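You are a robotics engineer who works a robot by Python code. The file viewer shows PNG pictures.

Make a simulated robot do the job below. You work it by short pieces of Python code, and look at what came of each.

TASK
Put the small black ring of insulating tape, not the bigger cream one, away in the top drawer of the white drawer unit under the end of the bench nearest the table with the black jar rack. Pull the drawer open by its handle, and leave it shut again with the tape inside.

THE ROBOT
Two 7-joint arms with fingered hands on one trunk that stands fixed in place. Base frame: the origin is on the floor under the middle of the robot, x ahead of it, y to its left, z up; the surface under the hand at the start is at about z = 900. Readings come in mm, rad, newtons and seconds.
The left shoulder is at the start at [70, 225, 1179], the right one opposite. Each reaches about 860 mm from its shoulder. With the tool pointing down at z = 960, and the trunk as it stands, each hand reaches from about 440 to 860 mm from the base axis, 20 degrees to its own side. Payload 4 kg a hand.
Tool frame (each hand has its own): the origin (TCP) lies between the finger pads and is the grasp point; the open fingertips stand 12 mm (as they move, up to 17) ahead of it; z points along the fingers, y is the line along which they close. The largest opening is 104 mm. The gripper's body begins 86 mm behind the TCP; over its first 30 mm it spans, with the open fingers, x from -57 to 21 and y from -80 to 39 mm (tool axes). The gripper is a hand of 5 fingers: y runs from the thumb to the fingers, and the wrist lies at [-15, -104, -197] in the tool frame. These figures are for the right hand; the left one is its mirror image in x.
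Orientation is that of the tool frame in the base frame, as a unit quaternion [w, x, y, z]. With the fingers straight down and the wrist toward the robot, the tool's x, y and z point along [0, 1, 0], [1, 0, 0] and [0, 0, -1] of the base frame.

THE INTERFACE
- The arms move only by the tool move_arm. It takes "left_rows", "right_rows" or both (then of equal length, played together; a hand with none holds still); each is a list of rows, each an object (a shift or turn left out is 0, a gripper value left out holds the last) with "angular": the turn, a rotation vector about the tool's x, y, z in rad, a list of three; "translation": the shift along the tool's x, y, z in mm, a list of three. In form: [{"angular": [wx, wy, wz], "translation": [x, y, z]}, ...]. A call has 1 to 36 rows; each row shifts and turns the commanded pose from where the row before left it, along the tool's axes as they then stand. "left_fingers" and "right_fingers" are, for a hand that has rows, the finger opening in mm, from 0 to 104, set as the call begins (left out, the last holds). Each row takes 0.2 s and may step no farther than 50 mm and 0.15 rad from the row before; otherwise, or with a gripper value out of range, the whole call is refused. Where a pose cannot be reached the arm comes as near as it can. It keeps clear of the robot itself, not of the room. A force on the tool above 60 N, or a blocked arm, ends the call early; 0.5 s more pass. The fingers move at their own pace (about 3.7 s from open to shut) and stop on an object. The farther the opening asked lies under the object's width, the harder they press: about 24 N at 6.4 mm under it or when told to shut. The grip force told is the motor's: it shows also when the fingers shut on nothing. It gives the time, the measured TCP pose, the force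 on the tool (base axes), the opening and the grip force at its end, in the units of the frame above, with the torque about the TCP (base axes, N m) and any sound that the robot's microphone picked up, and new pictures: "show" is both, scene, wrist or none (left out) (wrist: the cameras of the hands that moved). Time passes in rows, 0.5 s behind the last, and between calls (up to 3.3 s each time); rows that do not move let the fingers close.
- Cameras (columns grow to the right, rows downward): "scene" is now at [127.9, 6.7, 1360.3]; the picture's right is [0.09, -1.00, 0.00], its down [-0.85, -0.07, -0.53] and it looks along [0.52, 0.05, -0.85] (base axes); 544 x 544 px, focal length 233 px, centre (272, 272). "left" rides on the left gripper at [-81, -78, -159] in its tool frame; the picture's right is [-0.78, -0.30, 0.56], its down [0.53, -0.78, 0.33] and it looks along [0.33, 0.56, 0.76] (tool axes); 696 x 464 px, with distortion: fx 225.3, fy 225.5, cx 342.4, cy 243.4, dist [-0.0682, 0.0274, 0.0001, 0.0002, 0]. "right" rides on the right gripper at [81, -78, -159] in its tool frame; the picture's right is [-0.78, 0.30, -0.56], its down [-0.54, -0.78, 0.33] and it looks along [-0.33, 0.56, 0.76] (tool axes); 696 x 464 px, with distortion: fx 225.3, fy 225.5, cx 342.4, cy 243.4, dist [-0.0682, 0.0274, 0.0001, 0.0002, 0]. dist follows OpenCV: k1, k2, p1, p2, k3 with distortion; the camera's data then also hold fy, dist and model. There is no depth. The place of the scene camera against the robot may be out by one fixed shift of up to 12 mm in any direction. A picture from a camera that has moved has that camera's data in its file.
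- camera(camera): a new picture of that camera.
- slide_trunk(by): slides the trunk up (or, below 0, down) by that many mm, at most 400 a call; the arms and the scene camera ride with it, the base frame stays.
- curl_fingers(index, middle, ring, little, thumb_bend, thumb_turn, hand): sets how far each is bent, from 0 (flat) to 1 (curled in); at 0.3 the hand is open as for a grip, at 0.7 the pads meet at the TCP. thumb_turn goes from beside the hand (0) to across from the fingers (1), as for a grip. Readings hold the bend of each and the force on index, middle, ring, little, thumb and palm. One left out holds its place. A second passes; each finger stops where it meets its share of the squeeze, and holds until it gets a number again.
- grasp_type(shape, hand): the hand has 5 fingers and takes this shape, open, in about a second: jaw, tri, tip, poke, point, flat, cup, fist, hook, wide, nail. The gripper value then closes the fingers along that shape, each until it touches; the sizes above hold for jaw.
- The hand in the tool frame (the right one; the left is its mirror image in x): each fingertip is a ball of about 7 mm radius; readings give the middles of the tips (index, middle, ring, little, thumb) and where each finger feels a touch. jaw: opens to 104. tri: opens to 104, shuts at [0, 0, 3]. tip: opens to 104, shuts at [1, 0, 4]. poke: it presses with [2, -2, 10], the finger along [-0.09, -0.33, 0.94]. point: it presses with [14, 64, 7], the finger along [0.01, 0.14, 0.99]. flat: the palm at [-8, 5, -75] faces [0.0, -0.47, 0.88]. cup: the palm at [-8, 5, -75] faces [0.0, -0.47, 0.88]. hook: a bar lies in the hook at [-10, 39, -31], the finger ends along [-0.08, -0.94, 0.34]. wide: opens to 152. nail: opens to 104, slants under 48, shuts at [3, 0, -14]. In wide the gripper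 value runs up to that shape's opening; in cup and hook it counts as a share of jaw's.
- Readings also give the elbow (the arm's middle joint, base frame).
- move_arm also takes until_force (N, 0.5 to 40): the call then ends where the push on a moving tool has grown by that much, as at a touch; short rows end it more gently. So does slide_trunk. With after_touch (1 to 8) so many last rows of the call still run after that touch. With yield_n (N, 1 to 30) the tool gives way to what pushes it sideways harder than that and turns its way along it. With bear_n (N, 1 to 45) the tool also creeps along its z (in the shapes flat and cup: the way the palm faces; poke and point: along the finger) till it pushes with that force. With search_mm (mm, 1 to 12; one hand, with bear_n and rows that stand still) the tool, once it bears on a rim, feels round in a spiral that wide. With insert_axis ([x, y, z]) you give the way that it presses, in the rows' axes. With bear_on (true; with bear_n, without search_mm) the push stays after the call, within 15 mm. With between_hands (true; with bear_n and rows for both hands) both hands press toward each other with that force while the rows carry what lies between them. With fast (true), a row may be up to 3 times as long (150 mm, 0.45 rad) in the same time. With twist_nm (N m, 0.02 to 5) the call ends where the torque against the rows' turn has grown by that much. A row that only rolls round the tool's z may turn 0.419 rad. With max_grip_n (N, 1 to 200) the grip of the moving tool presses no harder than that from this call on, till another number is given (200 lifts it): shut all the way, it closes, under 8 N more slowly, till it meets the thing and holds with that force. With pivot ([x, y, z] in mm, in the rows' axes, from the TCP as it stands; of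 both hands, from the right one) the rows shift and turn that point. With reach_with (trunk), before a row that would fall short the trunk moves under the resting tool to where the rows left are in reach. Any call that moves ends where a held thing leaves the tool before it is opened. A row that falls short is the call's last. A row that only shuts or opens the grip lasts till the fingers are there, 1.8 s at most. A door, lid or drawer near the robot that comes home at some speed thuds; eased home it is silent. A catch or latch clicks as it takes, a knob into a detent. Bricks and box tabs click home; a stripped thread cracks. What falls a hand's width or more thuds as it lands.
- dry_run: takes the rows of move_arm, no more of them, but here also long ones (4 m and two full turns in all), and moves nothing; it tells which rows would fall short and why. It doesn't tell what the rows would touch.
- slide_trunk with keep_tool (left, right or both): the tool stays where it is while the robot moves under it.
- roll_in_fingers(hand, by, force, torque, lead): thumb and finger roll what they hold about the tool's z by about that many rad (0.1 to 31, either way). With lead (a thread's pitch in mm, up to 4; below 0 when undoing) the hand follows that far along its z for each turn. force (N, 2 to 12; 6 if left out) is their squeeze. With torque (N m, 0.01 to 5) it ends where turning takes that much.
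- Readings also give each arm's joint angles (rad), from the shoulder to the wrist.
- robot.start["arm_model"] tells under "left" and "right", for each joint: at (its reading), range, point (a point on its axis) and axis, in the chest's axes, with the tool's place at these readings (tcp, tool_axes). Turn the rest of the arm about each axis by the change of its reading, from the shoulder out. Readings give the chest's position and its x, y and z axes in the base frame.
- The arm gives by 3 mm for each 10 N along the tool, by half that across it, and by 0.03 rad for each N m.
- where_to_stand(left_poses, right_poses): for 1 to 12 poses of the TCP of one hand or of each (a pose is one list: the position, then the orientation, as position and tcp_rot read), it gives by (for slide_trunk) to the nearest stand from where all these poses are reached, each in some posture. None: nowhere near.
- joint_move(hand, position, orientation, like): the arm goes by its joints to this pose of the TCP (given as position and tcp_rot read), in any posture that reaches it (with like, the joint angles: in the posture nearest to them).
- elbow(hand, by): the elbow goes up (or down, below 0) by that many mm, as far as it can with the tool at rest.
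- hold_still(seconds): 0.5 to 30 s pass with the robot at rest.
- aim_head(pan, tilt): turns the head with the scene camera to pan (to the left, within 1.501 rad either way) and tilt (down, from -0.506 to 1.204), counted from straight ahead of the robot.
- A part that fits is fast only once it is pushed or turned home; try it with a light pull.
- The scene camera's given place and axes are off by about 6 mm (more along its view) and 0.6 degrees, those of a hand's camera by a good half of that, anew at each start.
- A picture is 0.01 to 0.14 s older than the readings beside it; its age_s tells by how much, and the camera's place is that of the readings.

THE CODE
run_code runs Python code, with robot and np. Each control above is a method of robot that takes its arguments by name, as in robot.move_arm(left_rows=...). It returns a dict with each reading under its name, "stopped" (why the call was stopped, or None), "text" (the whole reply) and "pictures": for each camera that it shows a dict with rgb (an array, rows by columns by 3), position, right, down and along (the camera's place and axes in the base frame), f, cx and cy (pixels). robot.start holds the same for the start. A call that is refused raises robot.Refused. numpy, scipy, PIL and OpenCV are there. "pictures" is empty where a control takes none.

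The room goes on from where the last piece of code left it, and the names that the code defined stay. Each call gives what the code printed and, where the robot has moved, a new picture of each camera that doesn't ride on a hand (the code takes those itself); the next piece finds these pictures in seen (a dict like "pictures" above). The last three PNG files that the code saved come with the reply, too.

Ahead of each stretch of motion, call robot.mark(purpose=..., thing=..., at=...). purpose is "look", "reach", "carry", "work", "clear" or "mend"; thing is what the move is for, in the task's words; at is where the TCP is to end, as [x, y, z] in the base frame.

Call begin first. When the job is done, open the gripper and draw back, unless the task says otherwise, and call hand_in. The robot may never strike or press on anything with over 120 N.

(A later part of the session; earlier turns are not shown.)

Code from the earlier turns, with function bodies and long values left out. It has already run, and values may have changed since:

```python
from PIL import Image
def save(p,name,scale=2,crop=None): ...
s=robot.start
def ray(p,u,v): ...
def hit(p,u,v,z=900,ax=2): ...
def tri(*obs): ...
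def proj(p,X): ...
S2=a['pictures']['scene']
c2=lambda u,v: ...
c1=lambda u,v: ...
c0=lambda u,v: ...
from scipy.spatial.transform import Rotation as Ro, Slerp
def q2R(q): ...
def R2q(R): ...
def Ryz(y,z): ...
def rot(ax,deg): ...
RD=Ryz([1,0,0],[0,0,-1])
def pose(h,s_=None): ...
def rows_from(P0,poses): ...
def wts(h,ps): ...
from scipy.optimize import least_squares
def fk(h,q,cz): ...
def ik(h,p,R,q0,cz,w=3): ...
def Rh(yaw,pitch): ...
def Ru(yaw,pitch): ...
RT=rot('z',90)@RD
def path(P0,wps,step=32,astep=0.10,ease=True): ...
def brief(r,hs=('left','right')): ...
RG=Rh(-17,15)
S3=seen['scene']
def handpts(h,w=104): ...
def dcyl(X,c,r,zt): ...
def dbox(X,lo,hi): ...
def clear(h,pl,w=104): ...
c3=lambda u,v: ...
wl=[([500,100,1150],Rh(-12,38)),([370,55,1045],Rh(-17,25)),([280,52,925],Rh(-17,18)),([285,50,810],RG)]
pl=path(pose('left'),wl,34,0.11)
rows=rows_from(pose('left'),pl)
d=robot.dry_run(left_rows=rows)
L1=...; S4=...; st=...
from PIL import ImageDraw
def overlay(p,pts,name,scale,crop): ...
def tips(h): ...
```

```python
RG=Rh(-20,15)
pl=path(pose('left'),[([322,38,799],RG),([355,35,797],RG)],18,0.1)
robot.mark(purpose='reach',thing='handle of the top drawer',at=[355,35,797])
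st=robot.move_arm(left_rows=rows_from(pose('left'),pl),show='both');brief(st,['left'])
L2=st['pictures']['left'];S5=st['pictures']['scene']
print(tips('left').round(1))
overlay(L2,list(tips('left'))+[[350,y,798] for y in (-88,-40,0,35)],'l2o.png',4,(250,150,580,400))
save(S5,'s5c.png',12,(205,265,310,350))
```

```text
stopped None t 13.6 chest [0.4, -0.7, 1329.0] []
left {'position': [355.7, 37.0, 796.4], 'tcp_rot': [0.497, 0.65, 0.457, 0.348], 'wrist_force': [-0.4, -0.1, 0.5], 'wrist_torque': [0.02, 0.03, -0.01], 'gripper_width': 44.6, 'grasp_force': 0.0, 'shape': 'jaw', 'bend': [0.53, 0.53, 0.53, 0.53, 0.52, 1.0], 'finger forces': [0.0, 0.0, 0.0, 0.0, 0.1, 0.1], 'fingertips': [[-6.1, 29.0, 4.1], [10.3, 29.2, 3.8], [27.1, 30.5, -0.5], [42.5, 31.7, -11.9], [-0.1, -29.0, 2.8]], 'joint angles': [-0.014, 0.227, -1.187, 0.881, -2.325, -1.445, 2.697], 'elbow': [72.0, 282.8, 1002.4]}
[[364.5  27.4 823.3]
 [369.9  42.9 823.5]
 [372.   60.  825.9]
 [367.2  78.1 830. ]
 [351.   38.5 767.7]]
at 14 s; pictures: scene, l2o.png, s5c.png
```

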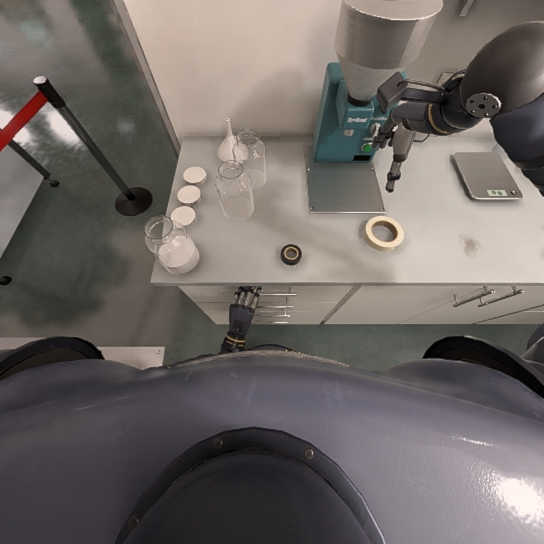

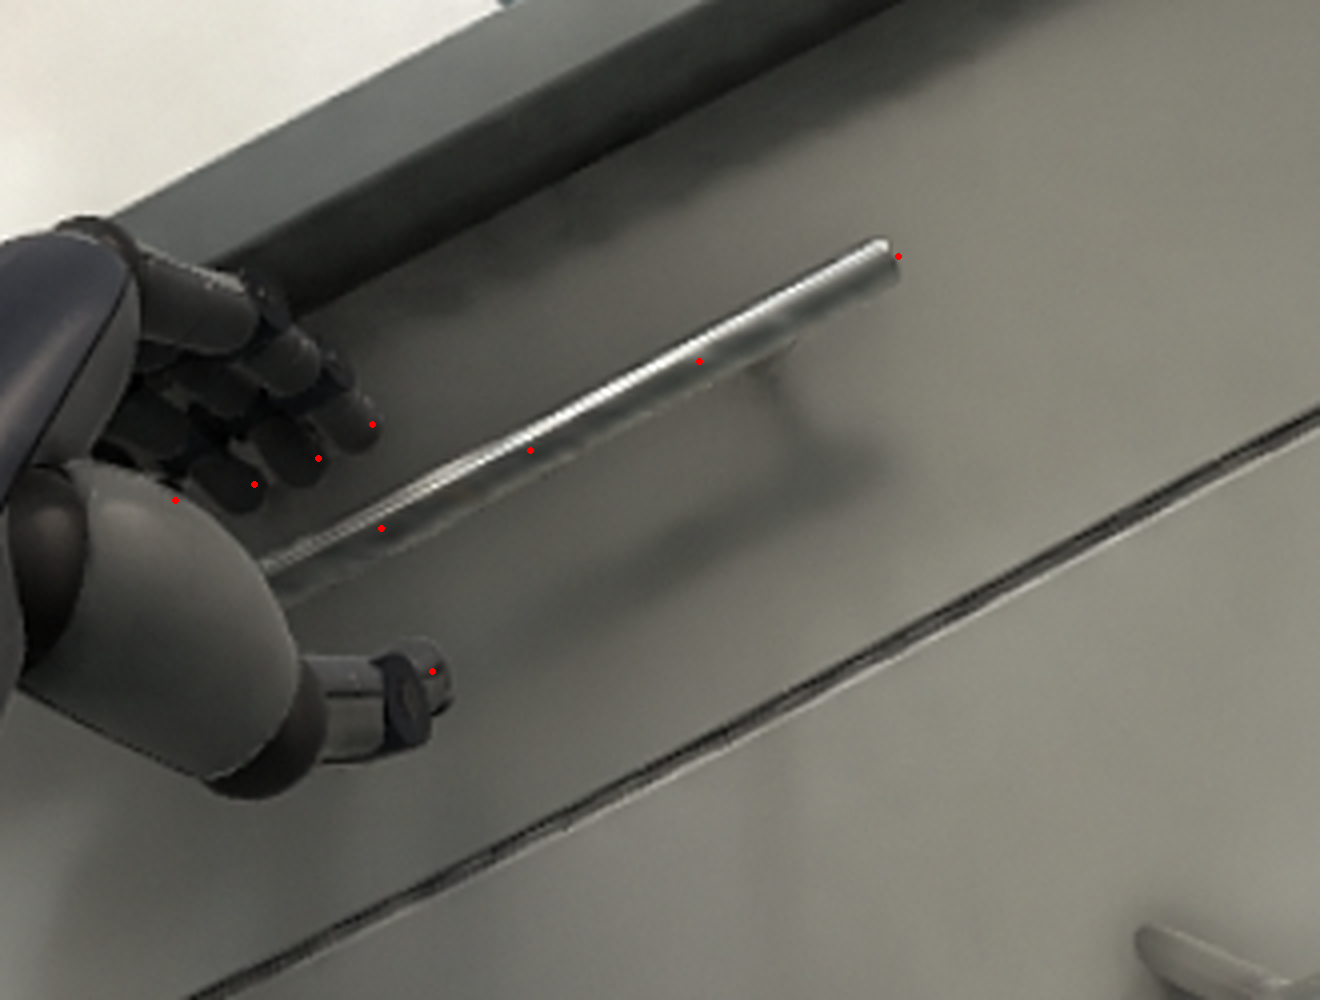

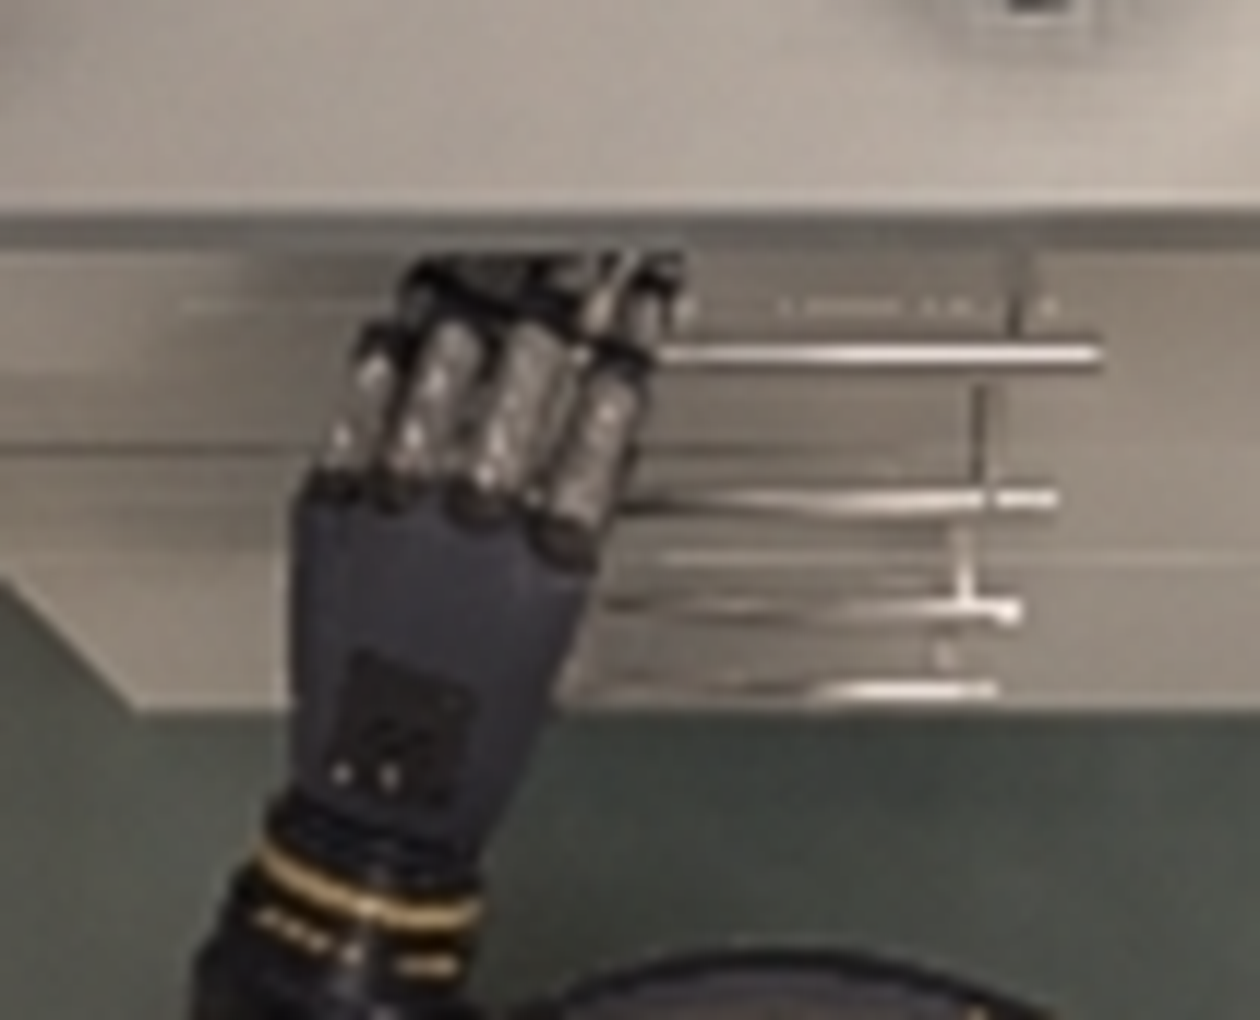

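```python
print(tri((L1,250+888/4,70+698/4),(L2,250+892/4,150+260/4)))
Z={'translation':[0,0,0],'angular':[0,0,0]}
st=robot.move_arm(left_rows=[Z],left_fingers=0,show='wrist');brief(st,['left'])
L3=st['pictures']['left'];save(L3,'l3.png',4,(250,150,580,400))
```

```text
(array([359.1, -91.6, 799.6]), [0.1, 0.1])
stopped None t 16.1 chest [1.4, 0.1, 1329.1] []
left {'position': [357.3, 37.5, 796.6], 'tcp_rot': [0.496, 0.65, 0.459, 0.349], 'wrist_force': [4.2, 0.2, 1.2], 'mean force': [1.09, 0.18, 0.21], 'wrist_torque': [-0.02, -0.06, -0.01], 'gripper_width': 0.7, 'grasp_force': 24.1, 'shape': 'jaw', 'bend': [0.69, 0.72, 0.71, 0.72, 0.68, 1.0], 'finger forces': [12.8, 2.9, 0.0, 2.3, 22.0, 0.0], 'fingertips': [[-7.7, 7.6, 4.8], [9.6, -0.6, 1.7], [26.2, 0.5, 0.6], [41.9, 3.5, -11.8], [-1.4, -7.9, 2.0]], 'touch': [[-8.9, 5.4, -0.9], [8.0, 0.6, -3.9], None, [44.4, 1.0, -15.8], [-0.9, -5.3, -3.7]], 'joint angles': [-0.01, 0.223, -1.185, 0.871, -2.323, -1.445, 2.702], 'elbow': [74.3, 279.9, 1001.9]}
at 16 s; pictures: scene, l3.png
```

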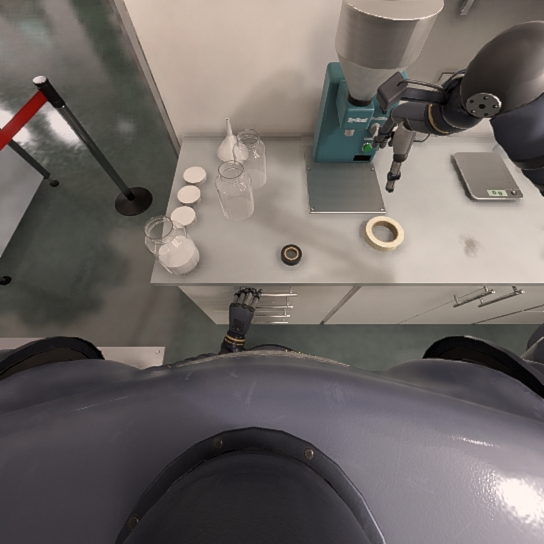

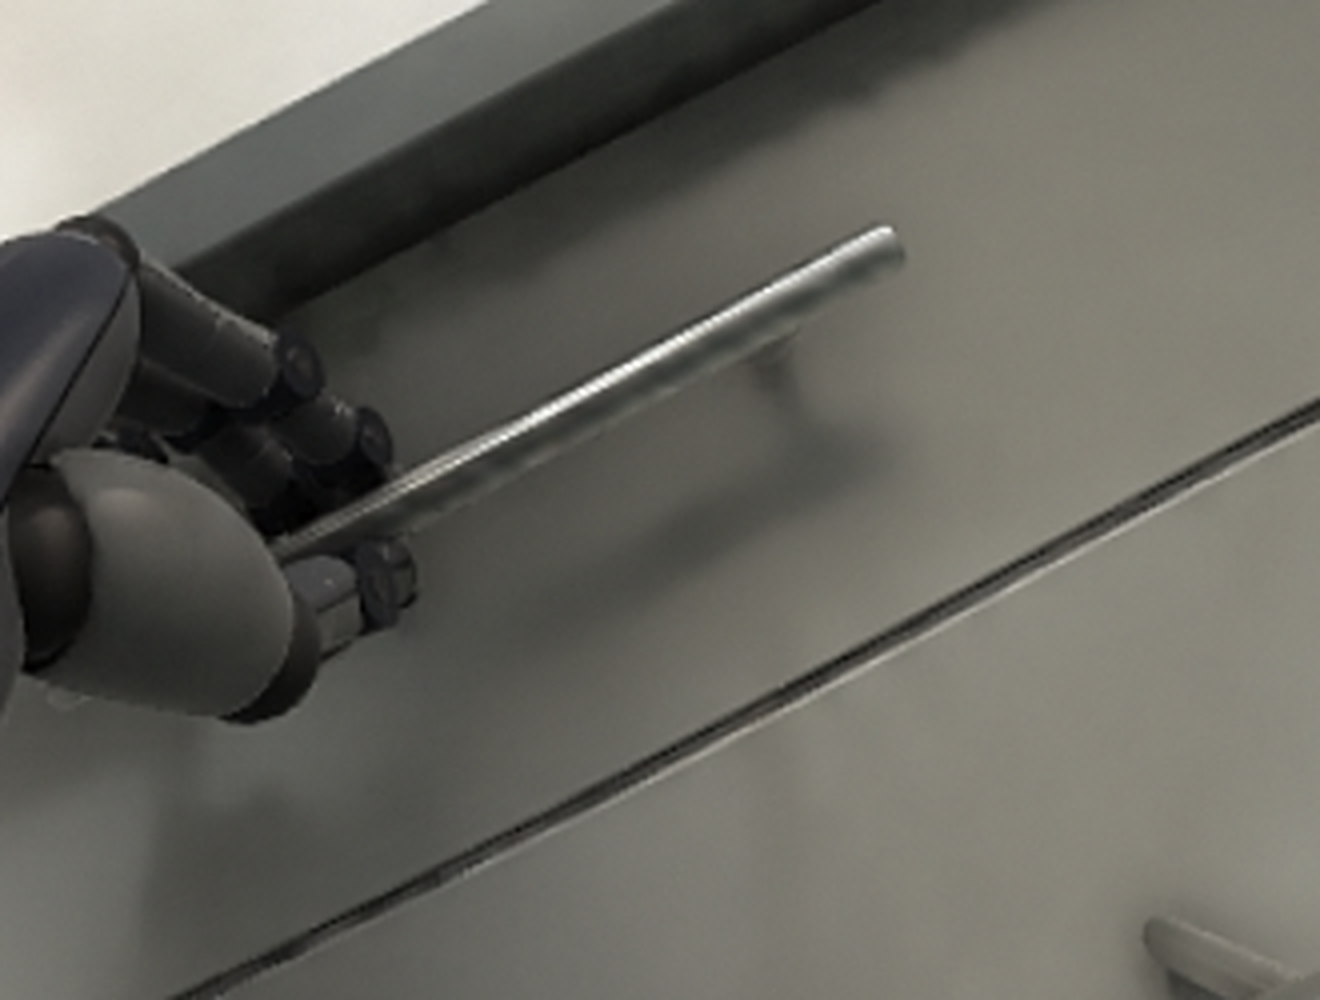

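```python
p0,R0_=pose('left');PSHUT=p0.copy()
tgt=p0+[-177,0,0]
pl=path((p0,R0_),[(tgt,R0_)],12,0.1)
robot.mark(purpose='work',thing='top drawer, pulled open by its handle',at=tgt.tolist())
st=robot.move_arm(left_rows=rows_from((p0,R0_),pl),until_force=30,show='both');brief(st,['left'])
L4=st['pictures']['left'];S6=st['pictures']['scene']
save(L4,'l4.png',2);save(S6,'s6c.png',6,(140,230,380,380))
```

```text
stopped None t 23.6 chest [0.5, -1.9, 1329.2] []
left {'position': [183.1, 37.0, 793.0], 'tcp_rot': [0.495, 0.651, 0.457, 0.349], 'wrist_force': [4.5, -4.5, -0.6], 'wrist_torque': [0.1, -0.04, -0.04], 'gripper_width': 0.2, 'grasp_force': 23.9, 'shape': 'jaw', 'bend': [0.7, 0.73, 0.72, 0.72, 0.69, 1.0], 'finger forces': [13.6, 3.9, 0.0, 4.0, 19.1, 0.0], 'fingertips': [[-5.0, 6.3, 3.8], [11.4, -1.6, 0.9], [26.2, 0.5, 0.6], [42.6, 1.9, -11.7], [0.6, -6.7, 2.2]], 'touch': [[-6.6, 6.2, -2.4], [10.0, 0.1, -4.8], None, [45.9, -0.1, -16.9], [-0.2, -5.1, -4.6]], 'joint angles': [-0.283, 0.229, -1.236, 0.864, -2.443, -1.689, 2.595], 'elbow': [-17.3, 280.9, 1012.6]}
at 24 s; pictures: scene, l4.png, s6c.png
```

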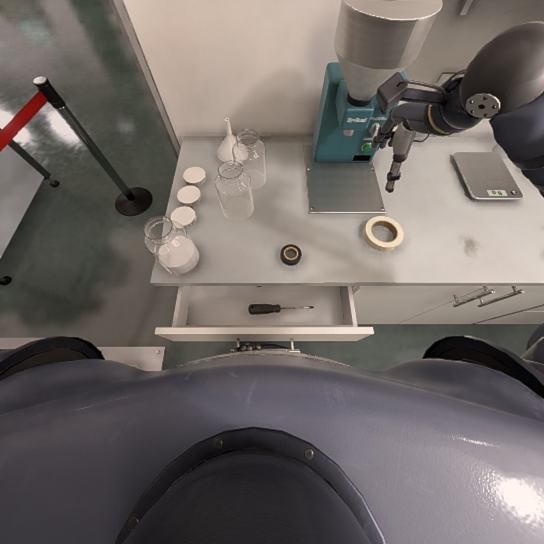

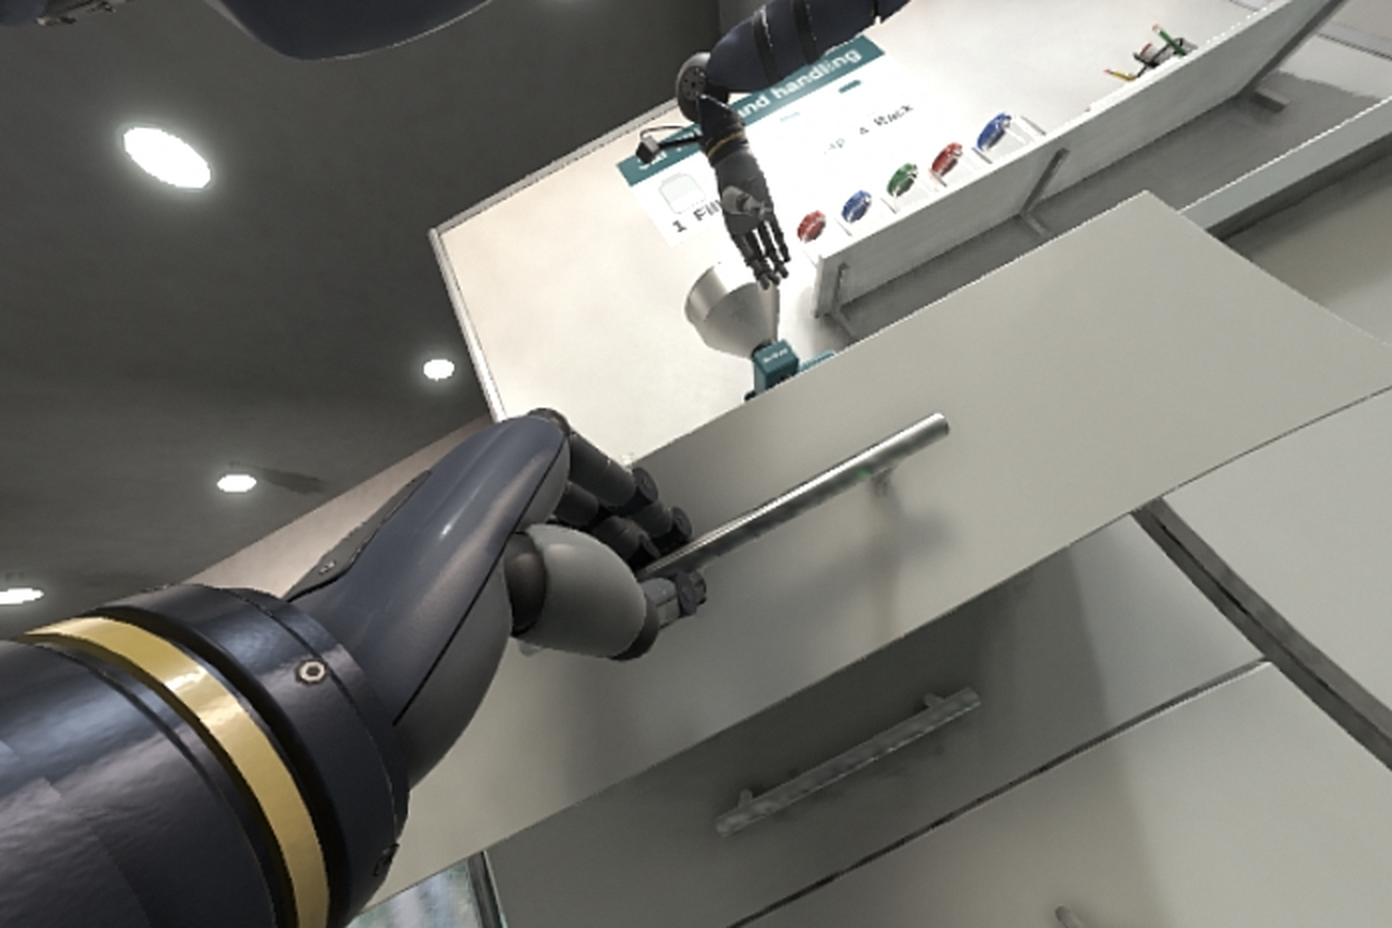

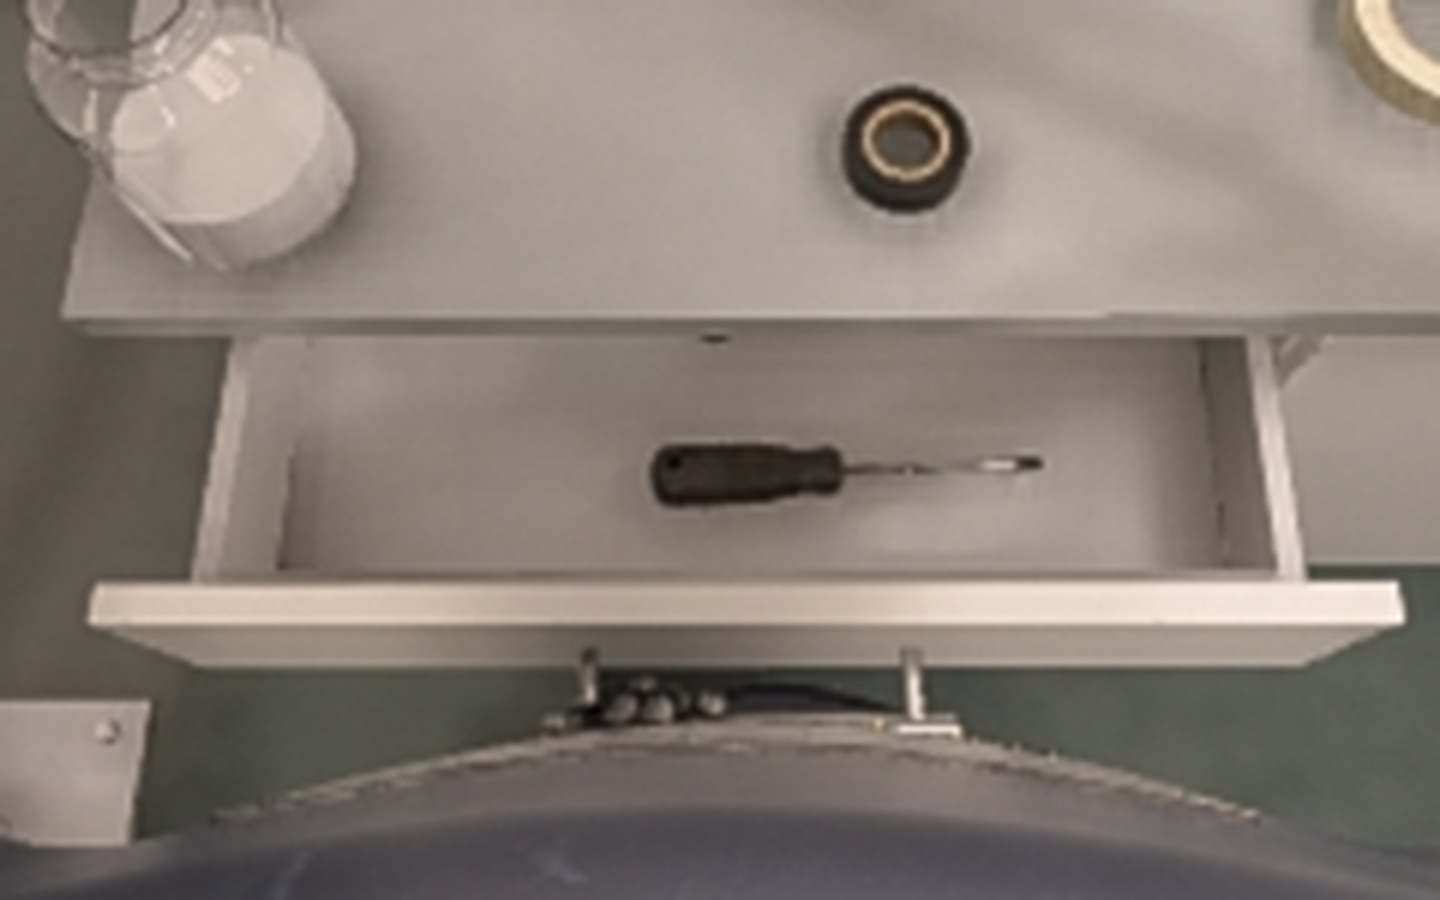

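```python
# correct the scene camera from known points
c6=lambda u,v:(S6,140+u/6,230+v/6)
pr_,Rr_=np.array([486.2,-228.9,1184.1]),RD
tr=pr_+np.array(s['right_fingertips'])@Rr_.T
obs=[(S4,tr[4],(355+348/10,120+690/10)),(S4,tr[0],(355+190/10,120+255/10)),(S4,tr[1],(355+272/10,120+257/10)),
     (S4,[293.9,39.3,839.9],(205+603/12,275+392/12)),
     (S3,[351,-88,798.5],c3(943,387)[1:]),(S2,[351,-88,798.5],c2(965,380)[1:]),(S3,[429,-63,919],c3(907,141)[1:])]
def adj(p,x):
    q=dict(p);Rm=Ro.from_rotvec(x[3:]).as_matrix();q['position']=p['position']+x[:3]
    for k in('right','down','along'):q[k]=Rm@p[k]
    return q
r=least_squares(lambda x:np.r_[np.concatenate([proj(adj(p,x),X)-uv for p,X,uv in obs])/0.7,x[:3]/9,x[3:]/0.01],np.zeros(6));XC=r.x
print(XC.round(4),r.fun.round(1))
A6=adj(S6,XC);a6=lambda u,v:(A6,140+u/6,230+v/6)
print('front top corner',tri(a6(1405,622),(L4,1146/2,192/2)))
for n,uv,z in [('bench edge',(500,317),900),('front inner',(500,583),865),('front outer',(500,625),865),('frontL',(88,625),865),('front bot',(198,667),728),('front botR',(1305,665),728),('side L in',(212,580),845),('side R in',(1281,578),845),('floor L',(277,570),745),('floor R',(1228,568),745),('sd butt',(650,475),758),('sd tip',(1044,463),748),('tape',(906,141),919),('tapeL',(843,146),919),('tapeR',(970,146),919)]:
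    print(n,hit(*a6(*uv),z=z).round(1))
wr=[([429,-64,1000],RT),([429,-64,912],RT),([429,-64,960],RT),([285,140,950],RT),([285,140,755],RT)]
print(robot.dry_run(right_rows=rows_from(pose('right'),wr))['text'])
save(L4,'l4c.png',8,(290,0,460,160))
```

```text
[-8.3952 -7.098  14.8435  0.0009  0.0011 -0.0059] [ 0.  -0.9  0.5  0.4  0.7 -0.1  1.4  0.3 -0.8 -0.9 -1.3 -0.6 -0.8  2.1 -0.9 -0.8  1.6  0.1  0.1 -0.6]
front top corner (array([ 213.9, -284.6,  868.8]), [2.1, 2.1])
bench edge [351.5 129.4 900. ]
front inner [233.4 126.9 865. ]
front outer [214.4 125.4 865. ]
frontL [215.8 313.5 865. ]
front bot [215.3 316.7 728. ]
front botR [ 212.  -287.5  728. ]
side L in [239.6 268.4 845. ]
side R in [ 236.9 -240.9  845. ]
floor L [264.2 274.9 745. ]
floor R [ 261.5 -247.3  745. ]
sd butt [312.6  70.5 758. ]
sd tip [ 320.5 -150.5  748. ]
tape [434.2 -64.8 919. ]
tapeL [431.7 -34.2 919. ]
tapeR [431.2 -95.7 919. ]
every row is in reach
right fingertips at the last pose, as now bent (base frame): [[277.0, 199.0, 752.0], [294.0, 200.0, 751.0], [311.0, 200.0, 755.0], [326.0, 198.0, 774.0], [284.0, 82.0, 753.0]]
at 24 s; pictures: scene, l4c.png
```

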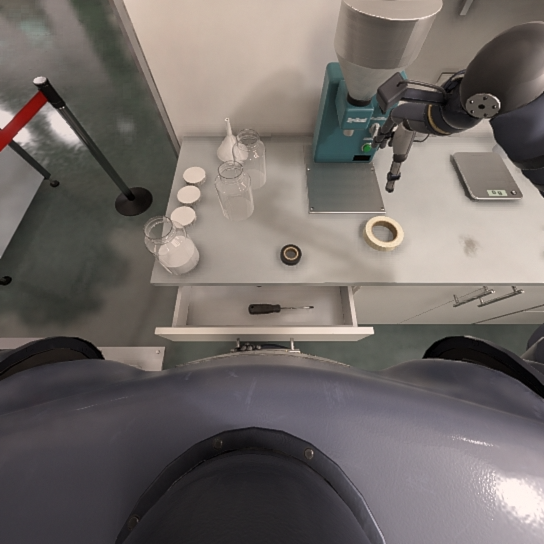

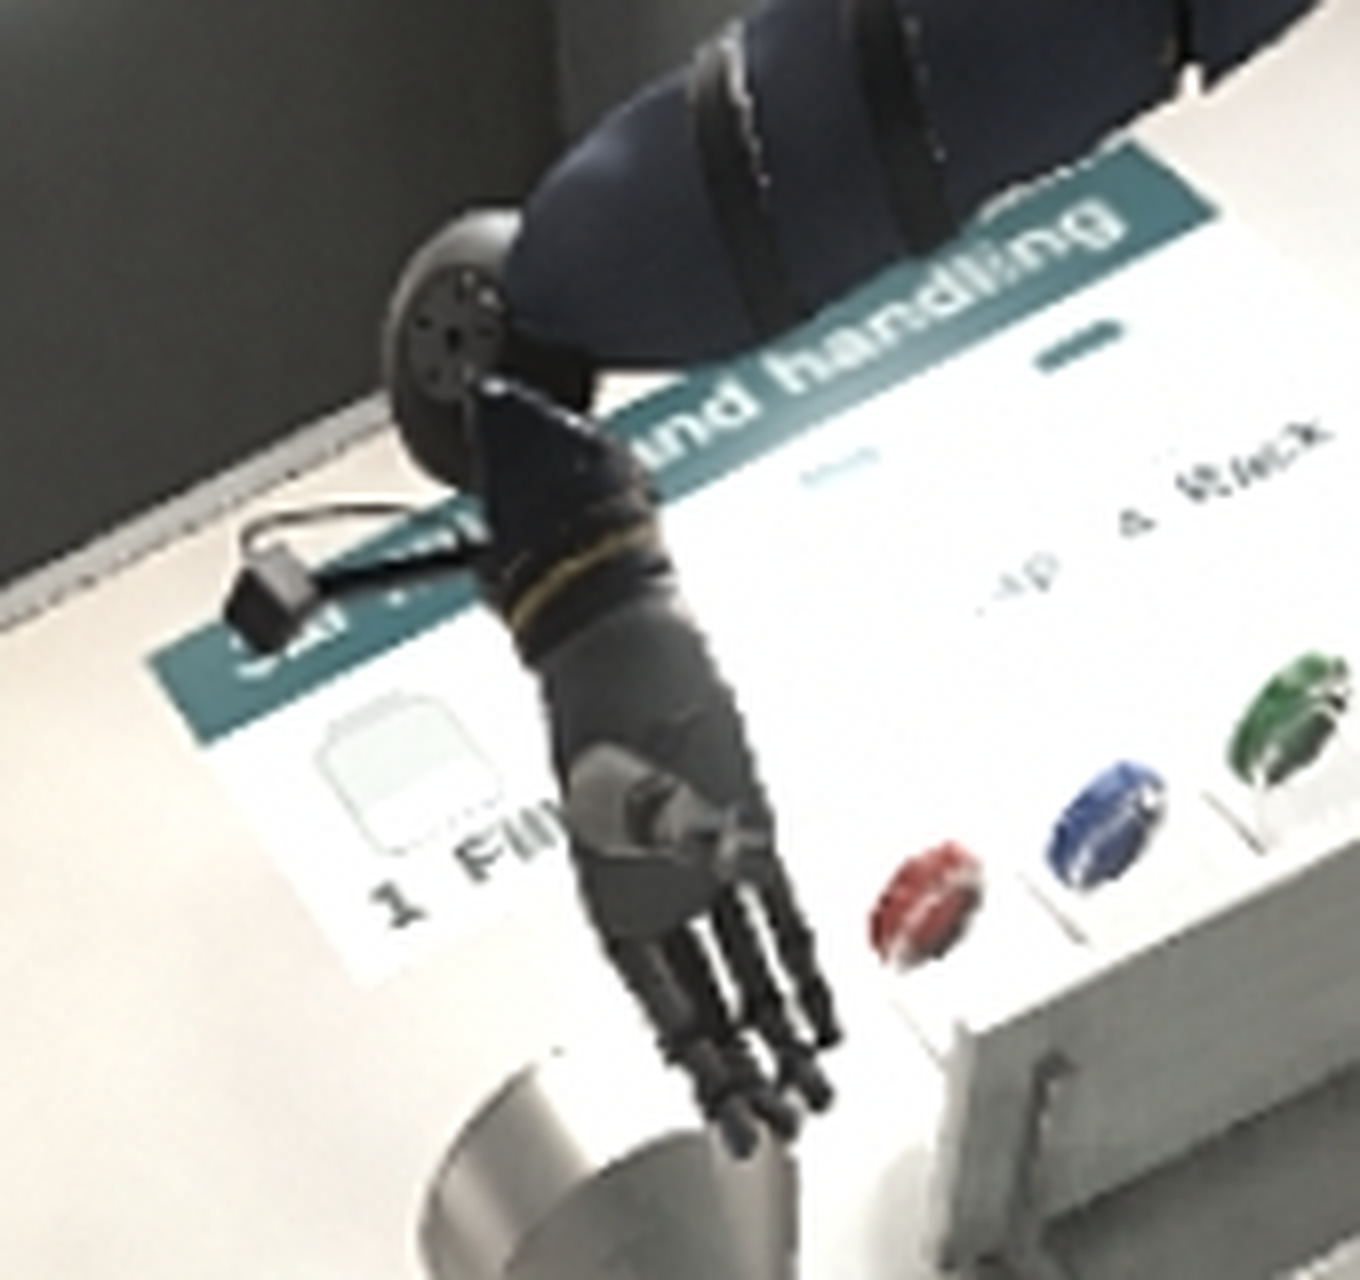

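```python
pr=path(pose('right'),[([436,-80,1030],rot('z',78)@RD),([429,-64,965],RT)],34,0.12)
rows=rows_from(pose('right'),pr)
d=robot.dry_run(right_rows=rows);print(d['text'],len(rows))
if 'every row' in d['text']:
    robot.mark(purpose='reach',thing='small black ring of insulating tape',at=[429,-64,965])
    st=robot.move_arm(right_rows=rows,right_fingers=86,show='both');brief(st)
    R1=st['pictures']['right'];S7=st['pictures']['scene']
    save(R1,'r1.png',2);save(S7,'s7c.png',6,(180,170,420,350))
    overlay(R1,list(tips('right'))+[[431+30*np.cos(t_),-64+30*np.sin(t_),919] for t_ in np.linspace(0,6.28,13)]+[[431,-64,919]],'r1o.png',6,(260,180,440,380))
```

```text
every row is in reach
right fingertips at the last pose, as now bent (base frame): [[422.0, -5.0, 962.0], [439.0, -4.0, 961.0], [456.0, -4.0, 965.0], [471.0, -6.0, 984.0], [428.0, -122.0, 963.0]] 16
stopped None t 28.0 chest [0.8, -1.6, 1329.2] []
left {'position': [183.0, 37.4, 793.0], 'tcp_rot': [0.496, 0.65, 0.457, 0.349], 'wrist_force': [3.9, -4.4, -0.4], 'wrist_torque': [0.05, 0.02, 0.06], 'gripper_width': 0.2, 'grasp_force': 23.6, 'shape': 'jaw', 'bend': [0.7, 0.72, 0.72, 0.72, 0.69, 1.0], 'finger forces': [13.6, 0.0, 0.0, 3.4, 18.9, 0.1], 'fingertips': [[-5.8, 6.3, 3.9], [10.3, -0.6, 2.5], [26.2, 0.5, 0.6], [42.6, 1.9, -11.7], [0.6, -6.7, 2.2]], 'touch': [[-6.9, 5.7, -3.0], None, None, [46.0, 0.4, -16.1], [-0.2, -4.5, -5.3]], 'joint angles': [-0.284, 0.229, -1.236, 0.864, -2.443, -1.691, 2.597], 'elbow': [-17.3, 280.9, 1012.6]}
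right {'position': [427.4, -65.4, 965.4], 'tcp_rot': [-0.001, -0.002, 1.0, -0.002], 'wrist_force': [0.3, 0.4, -0.3], 'wrist_torque': [0.0, 0.0, 0.01], 'gripper_width': 86.9, 'grasp_force': 0.0, 'shape': 'jaw', 'bend': [0.36, 0.37, 0.37, 0.38, 0.37, 0.98], 'finger forces': [0.0, 0.0, 0.0, 0.0, 0.0, 0.0], 'fingertips': [[5.3, 51.0, 4.2], [-11.6, 51.4, 4.1], [-26.8, 51.7, 0.0], [-42.8, 49.1, -14.6], [-0.2, -50.8, 3.7]], 'joint angles': [0.764, 0.686, -1.075, 1.874, 1.346, -1.134, -0.635], 'elbow': [261.5, -421.3, 1143.0]}
at 28 s; pictures: scene, r1.png, s7c.png, r1o.png
```

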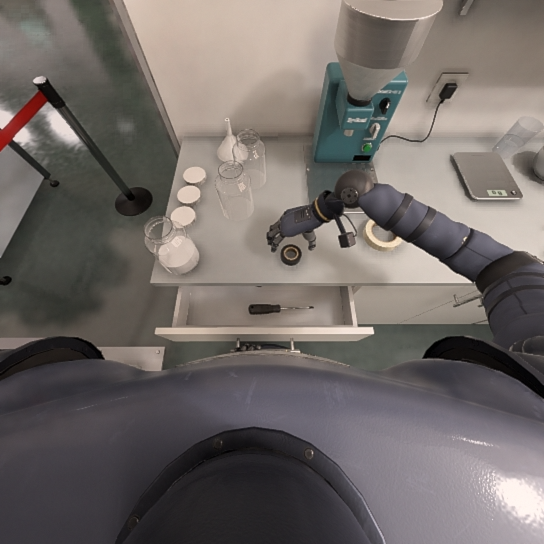

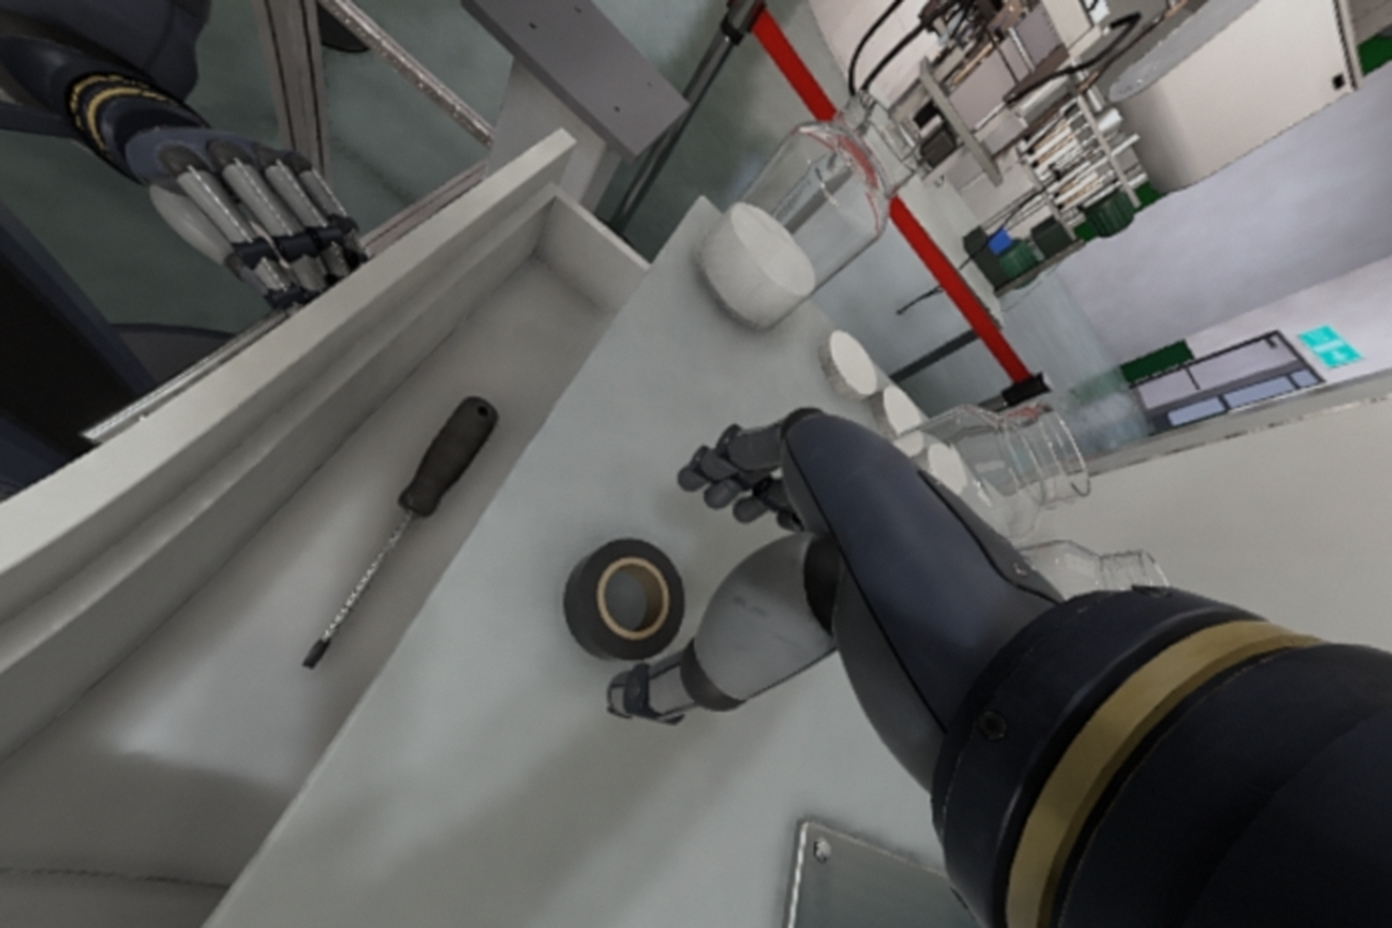

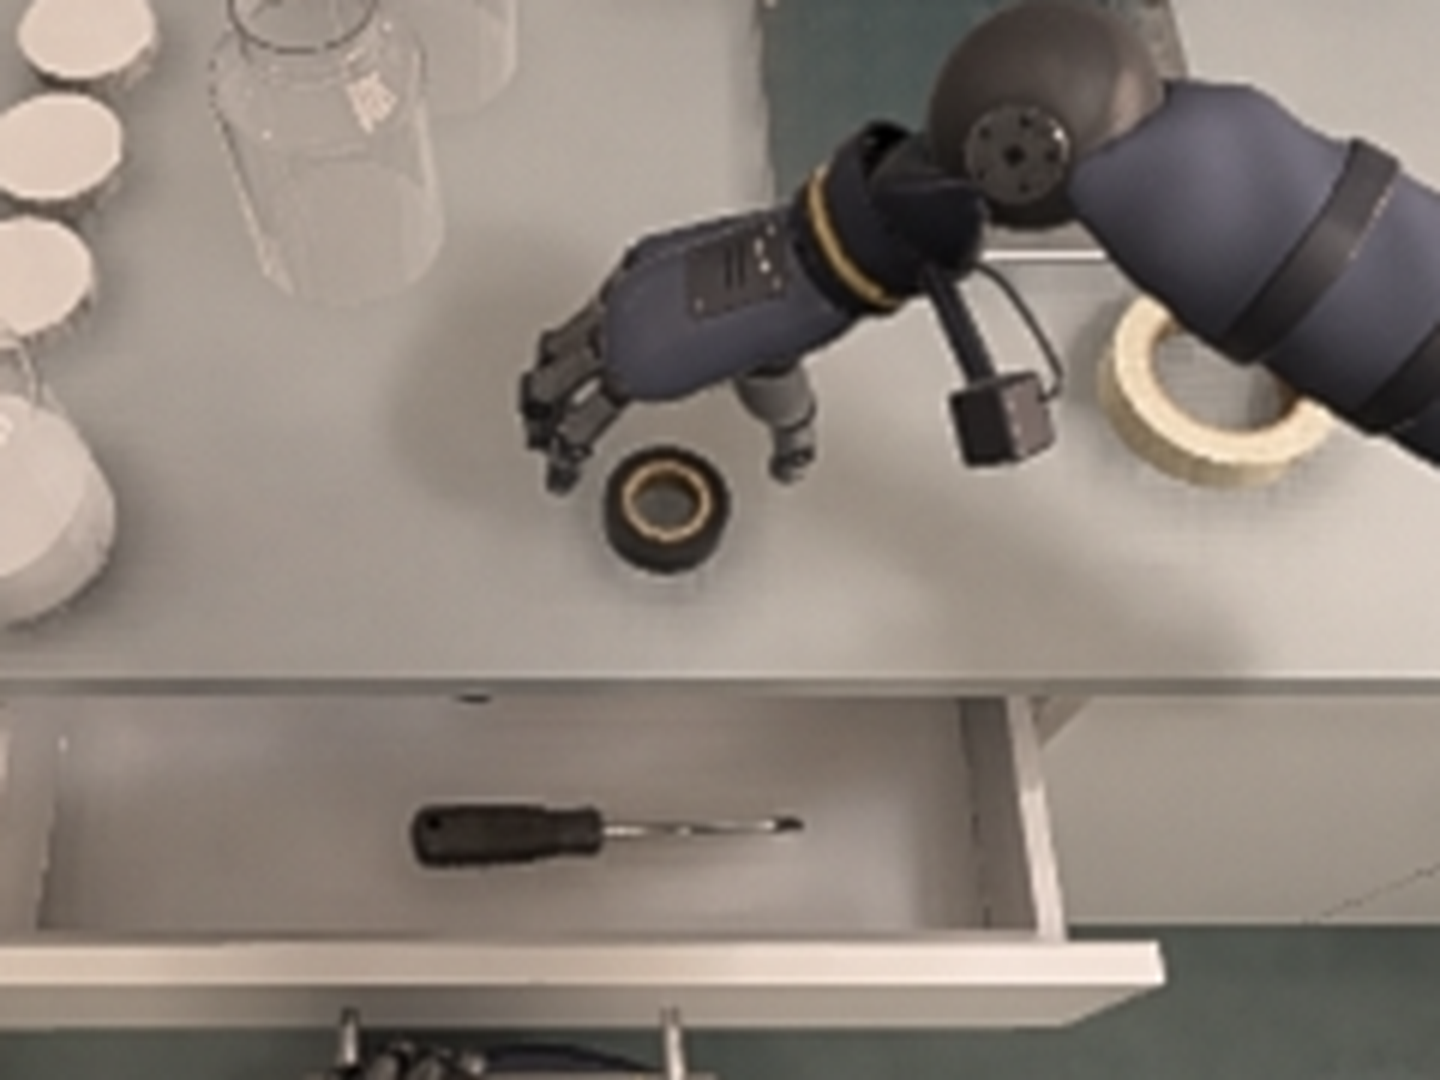

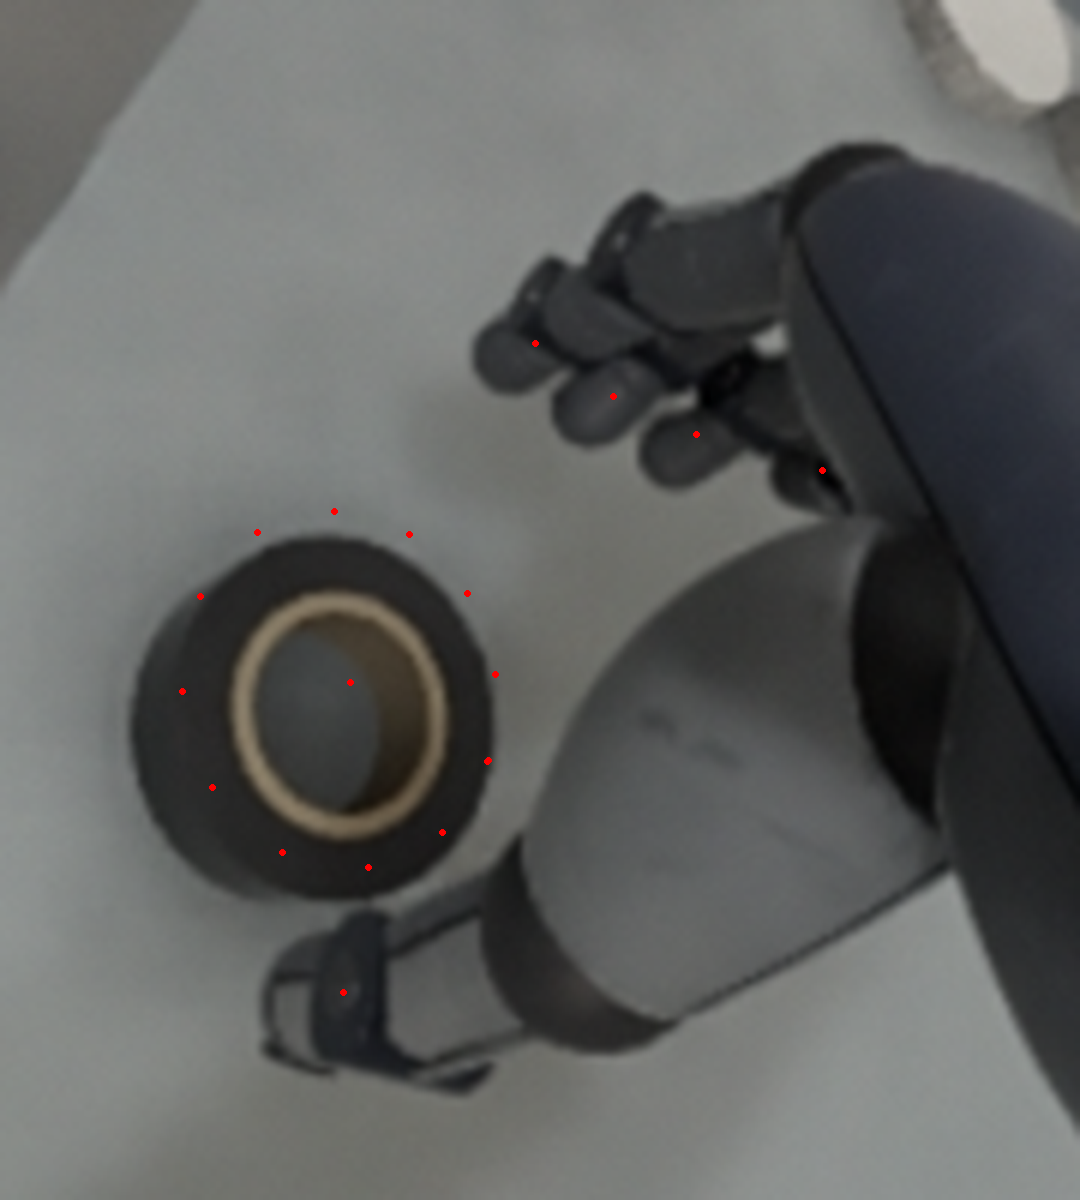

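```python
tr=tips('right')
o1=lambda u,v:(260+u/6,180+v/6)
obsR=[(tr[0],o1(510,358)),(tr[1],o1(589,411)),(tr[2],o1(676,453)),(tr[3],o1(803,477))]
A7=adj(S7,XC);a7=lambda u,v:(A7,180+u/6,170+v/6)
print('scene tips check',[(proj(A7,X)-[180,170])*6 for X in tr[[0,4]]])
r=least_squares(lambda x:np.r_[np.concatenate([proj(adj(R1,x),X)-uv for X,uv in obsR])/0.7,x[:3]/3.5,x[3:]/0.006],np.zeros(6));print(r.x.round(4),r.fun.round(1))
AR=adj(R1,r.x);XR=r.x;RR1=pose('right')[1]
for C in (R1,AR):
    print('tape',hit(C,*o1(339,714),z=919).round(1),tri((C,*o1(339,714)),a7(667,501)))
    print('sd tip',tri((C,308/2,666/2),a7(804,823)),'hole',tri((C,482/2,411/2),a7(433,823)))
    print('front inner corner',tri((C,576/2,142/2),a6(94,584)),'bench corner',tri((C,701/2,196/2),a6(63,316)))
    print('bench edge',[hit(C,u/2,v/2,900).round(1) for u,v in [(205,926),(420,610),(600,340)]])
    print('front inner',[hit(C,u/2,v/2,868).round(1) for u,v in [(0,573),(300,350),(576,142)]])
    print('wall inner top',[hit(C,u/2,v/2,835).round(1) for u,v in [(0,672),(300,412),(554,197)]])
    print('wall outer top',[hit(C,u/2,v/2,232,0).round(1) for u,v in [(0,620),(553,184)]])
    print('floor edge',[hit(C,u/2,v/2,750).round(1) for u,v in [(0,762),(300,490),(535,254)]])
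save(R1,'r1c.png',4,(0,50,350,400))
```

```text
scene tips check [array([563.47591085, 481.55333567]), array([786.84931231, 467.71332639])]
[ 1.9014  2.9317  1.8425  0.0034  0.0005 -0.0018] [ 0.5 -0.2  0.6 -0.4 -0.4 -1.3 -0.5  1.7  0.5  0.8  0.5  0.6  0.1 -0.3]
tape [431.1 -69.7 919. ] (array([436.3, -66.2, 911.5]), [2.0, 2.0])
sd tip (array([ 315.7, -149.1,  763.5]), [1.7, 1.7]) hole (array([309.1,  53.4, 784.7]), [3.6, 3.6])
front inner corner (array([231.2, 314.6, 858.6]), [4.8, 4.8]) bench corner (array([352.8, 339.5, 891.3]), [4.1, 4.1])
bench edge [array([ 349.6, -214.8,  900. ]), array([ 349.5, -114. ,  900. ]), array([349.2,  78. , 900. ])]
front inner [array([ 232. , -151.6,  868. ]), array([229.8, -25.1, 868. ]), array([232.3, 293.3, 868. ])]
wall inner top [array([ 242.8, -179.8,  835. ]), array([238.6, -41.7, 835. ]), array([243.2, 254.1, 835. ])]
wall outer top [array([ 232. , -165.4,  841. ]), array([232. , 276.8, 829.2])]
floor edge [array([ 240.4, -219.3,  750. ]), array([242.2, -59.3, 750. ]), array([243.2, 271.1, 750. ])]
tape [433.9 -65.5 919. ] (array([434.4, -65.2, 918.5]), [0.2, 0.2])
sd tip (array([ 316.4, -146.9,  764.3]), [0.5, 0.5]) hole (array([309.7,  54.5, 789.4]), [1.2, 1.2])
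front inner corner (array([232.6, 314. , 863.2]), [2.3, 2.3]) bench corner (array([353.4, 338. , 896. ]), [1.7, 1.7])
bench edge [array([ 351.3, -211.7,  900. ]), array([ 351.3, -110.1,  900. ]), array([351.4,  84.3, 900. ])]
front inner [array([ 232.9, -147.6,  868. ]), array([230.8, -20. , 868. ]), array([233.3, 303.2, 868. ])]
wall inner top [array([ 243.9, -175.9,  835. ]), array([239.7, -36.8, 835. ]), array([244.6, 262.7, 835. ])]
wall outer top [array([ 232. , -161.6,  838.6]), array([232. , 290.3, 826. ])]
floor edge [array([ 241.5, -215.2,  750. ]), array([243.4, -54.4, 750. ]), array([244.8, 279.3, 750. ])]
at 28 s; pictures: r1c.png
```

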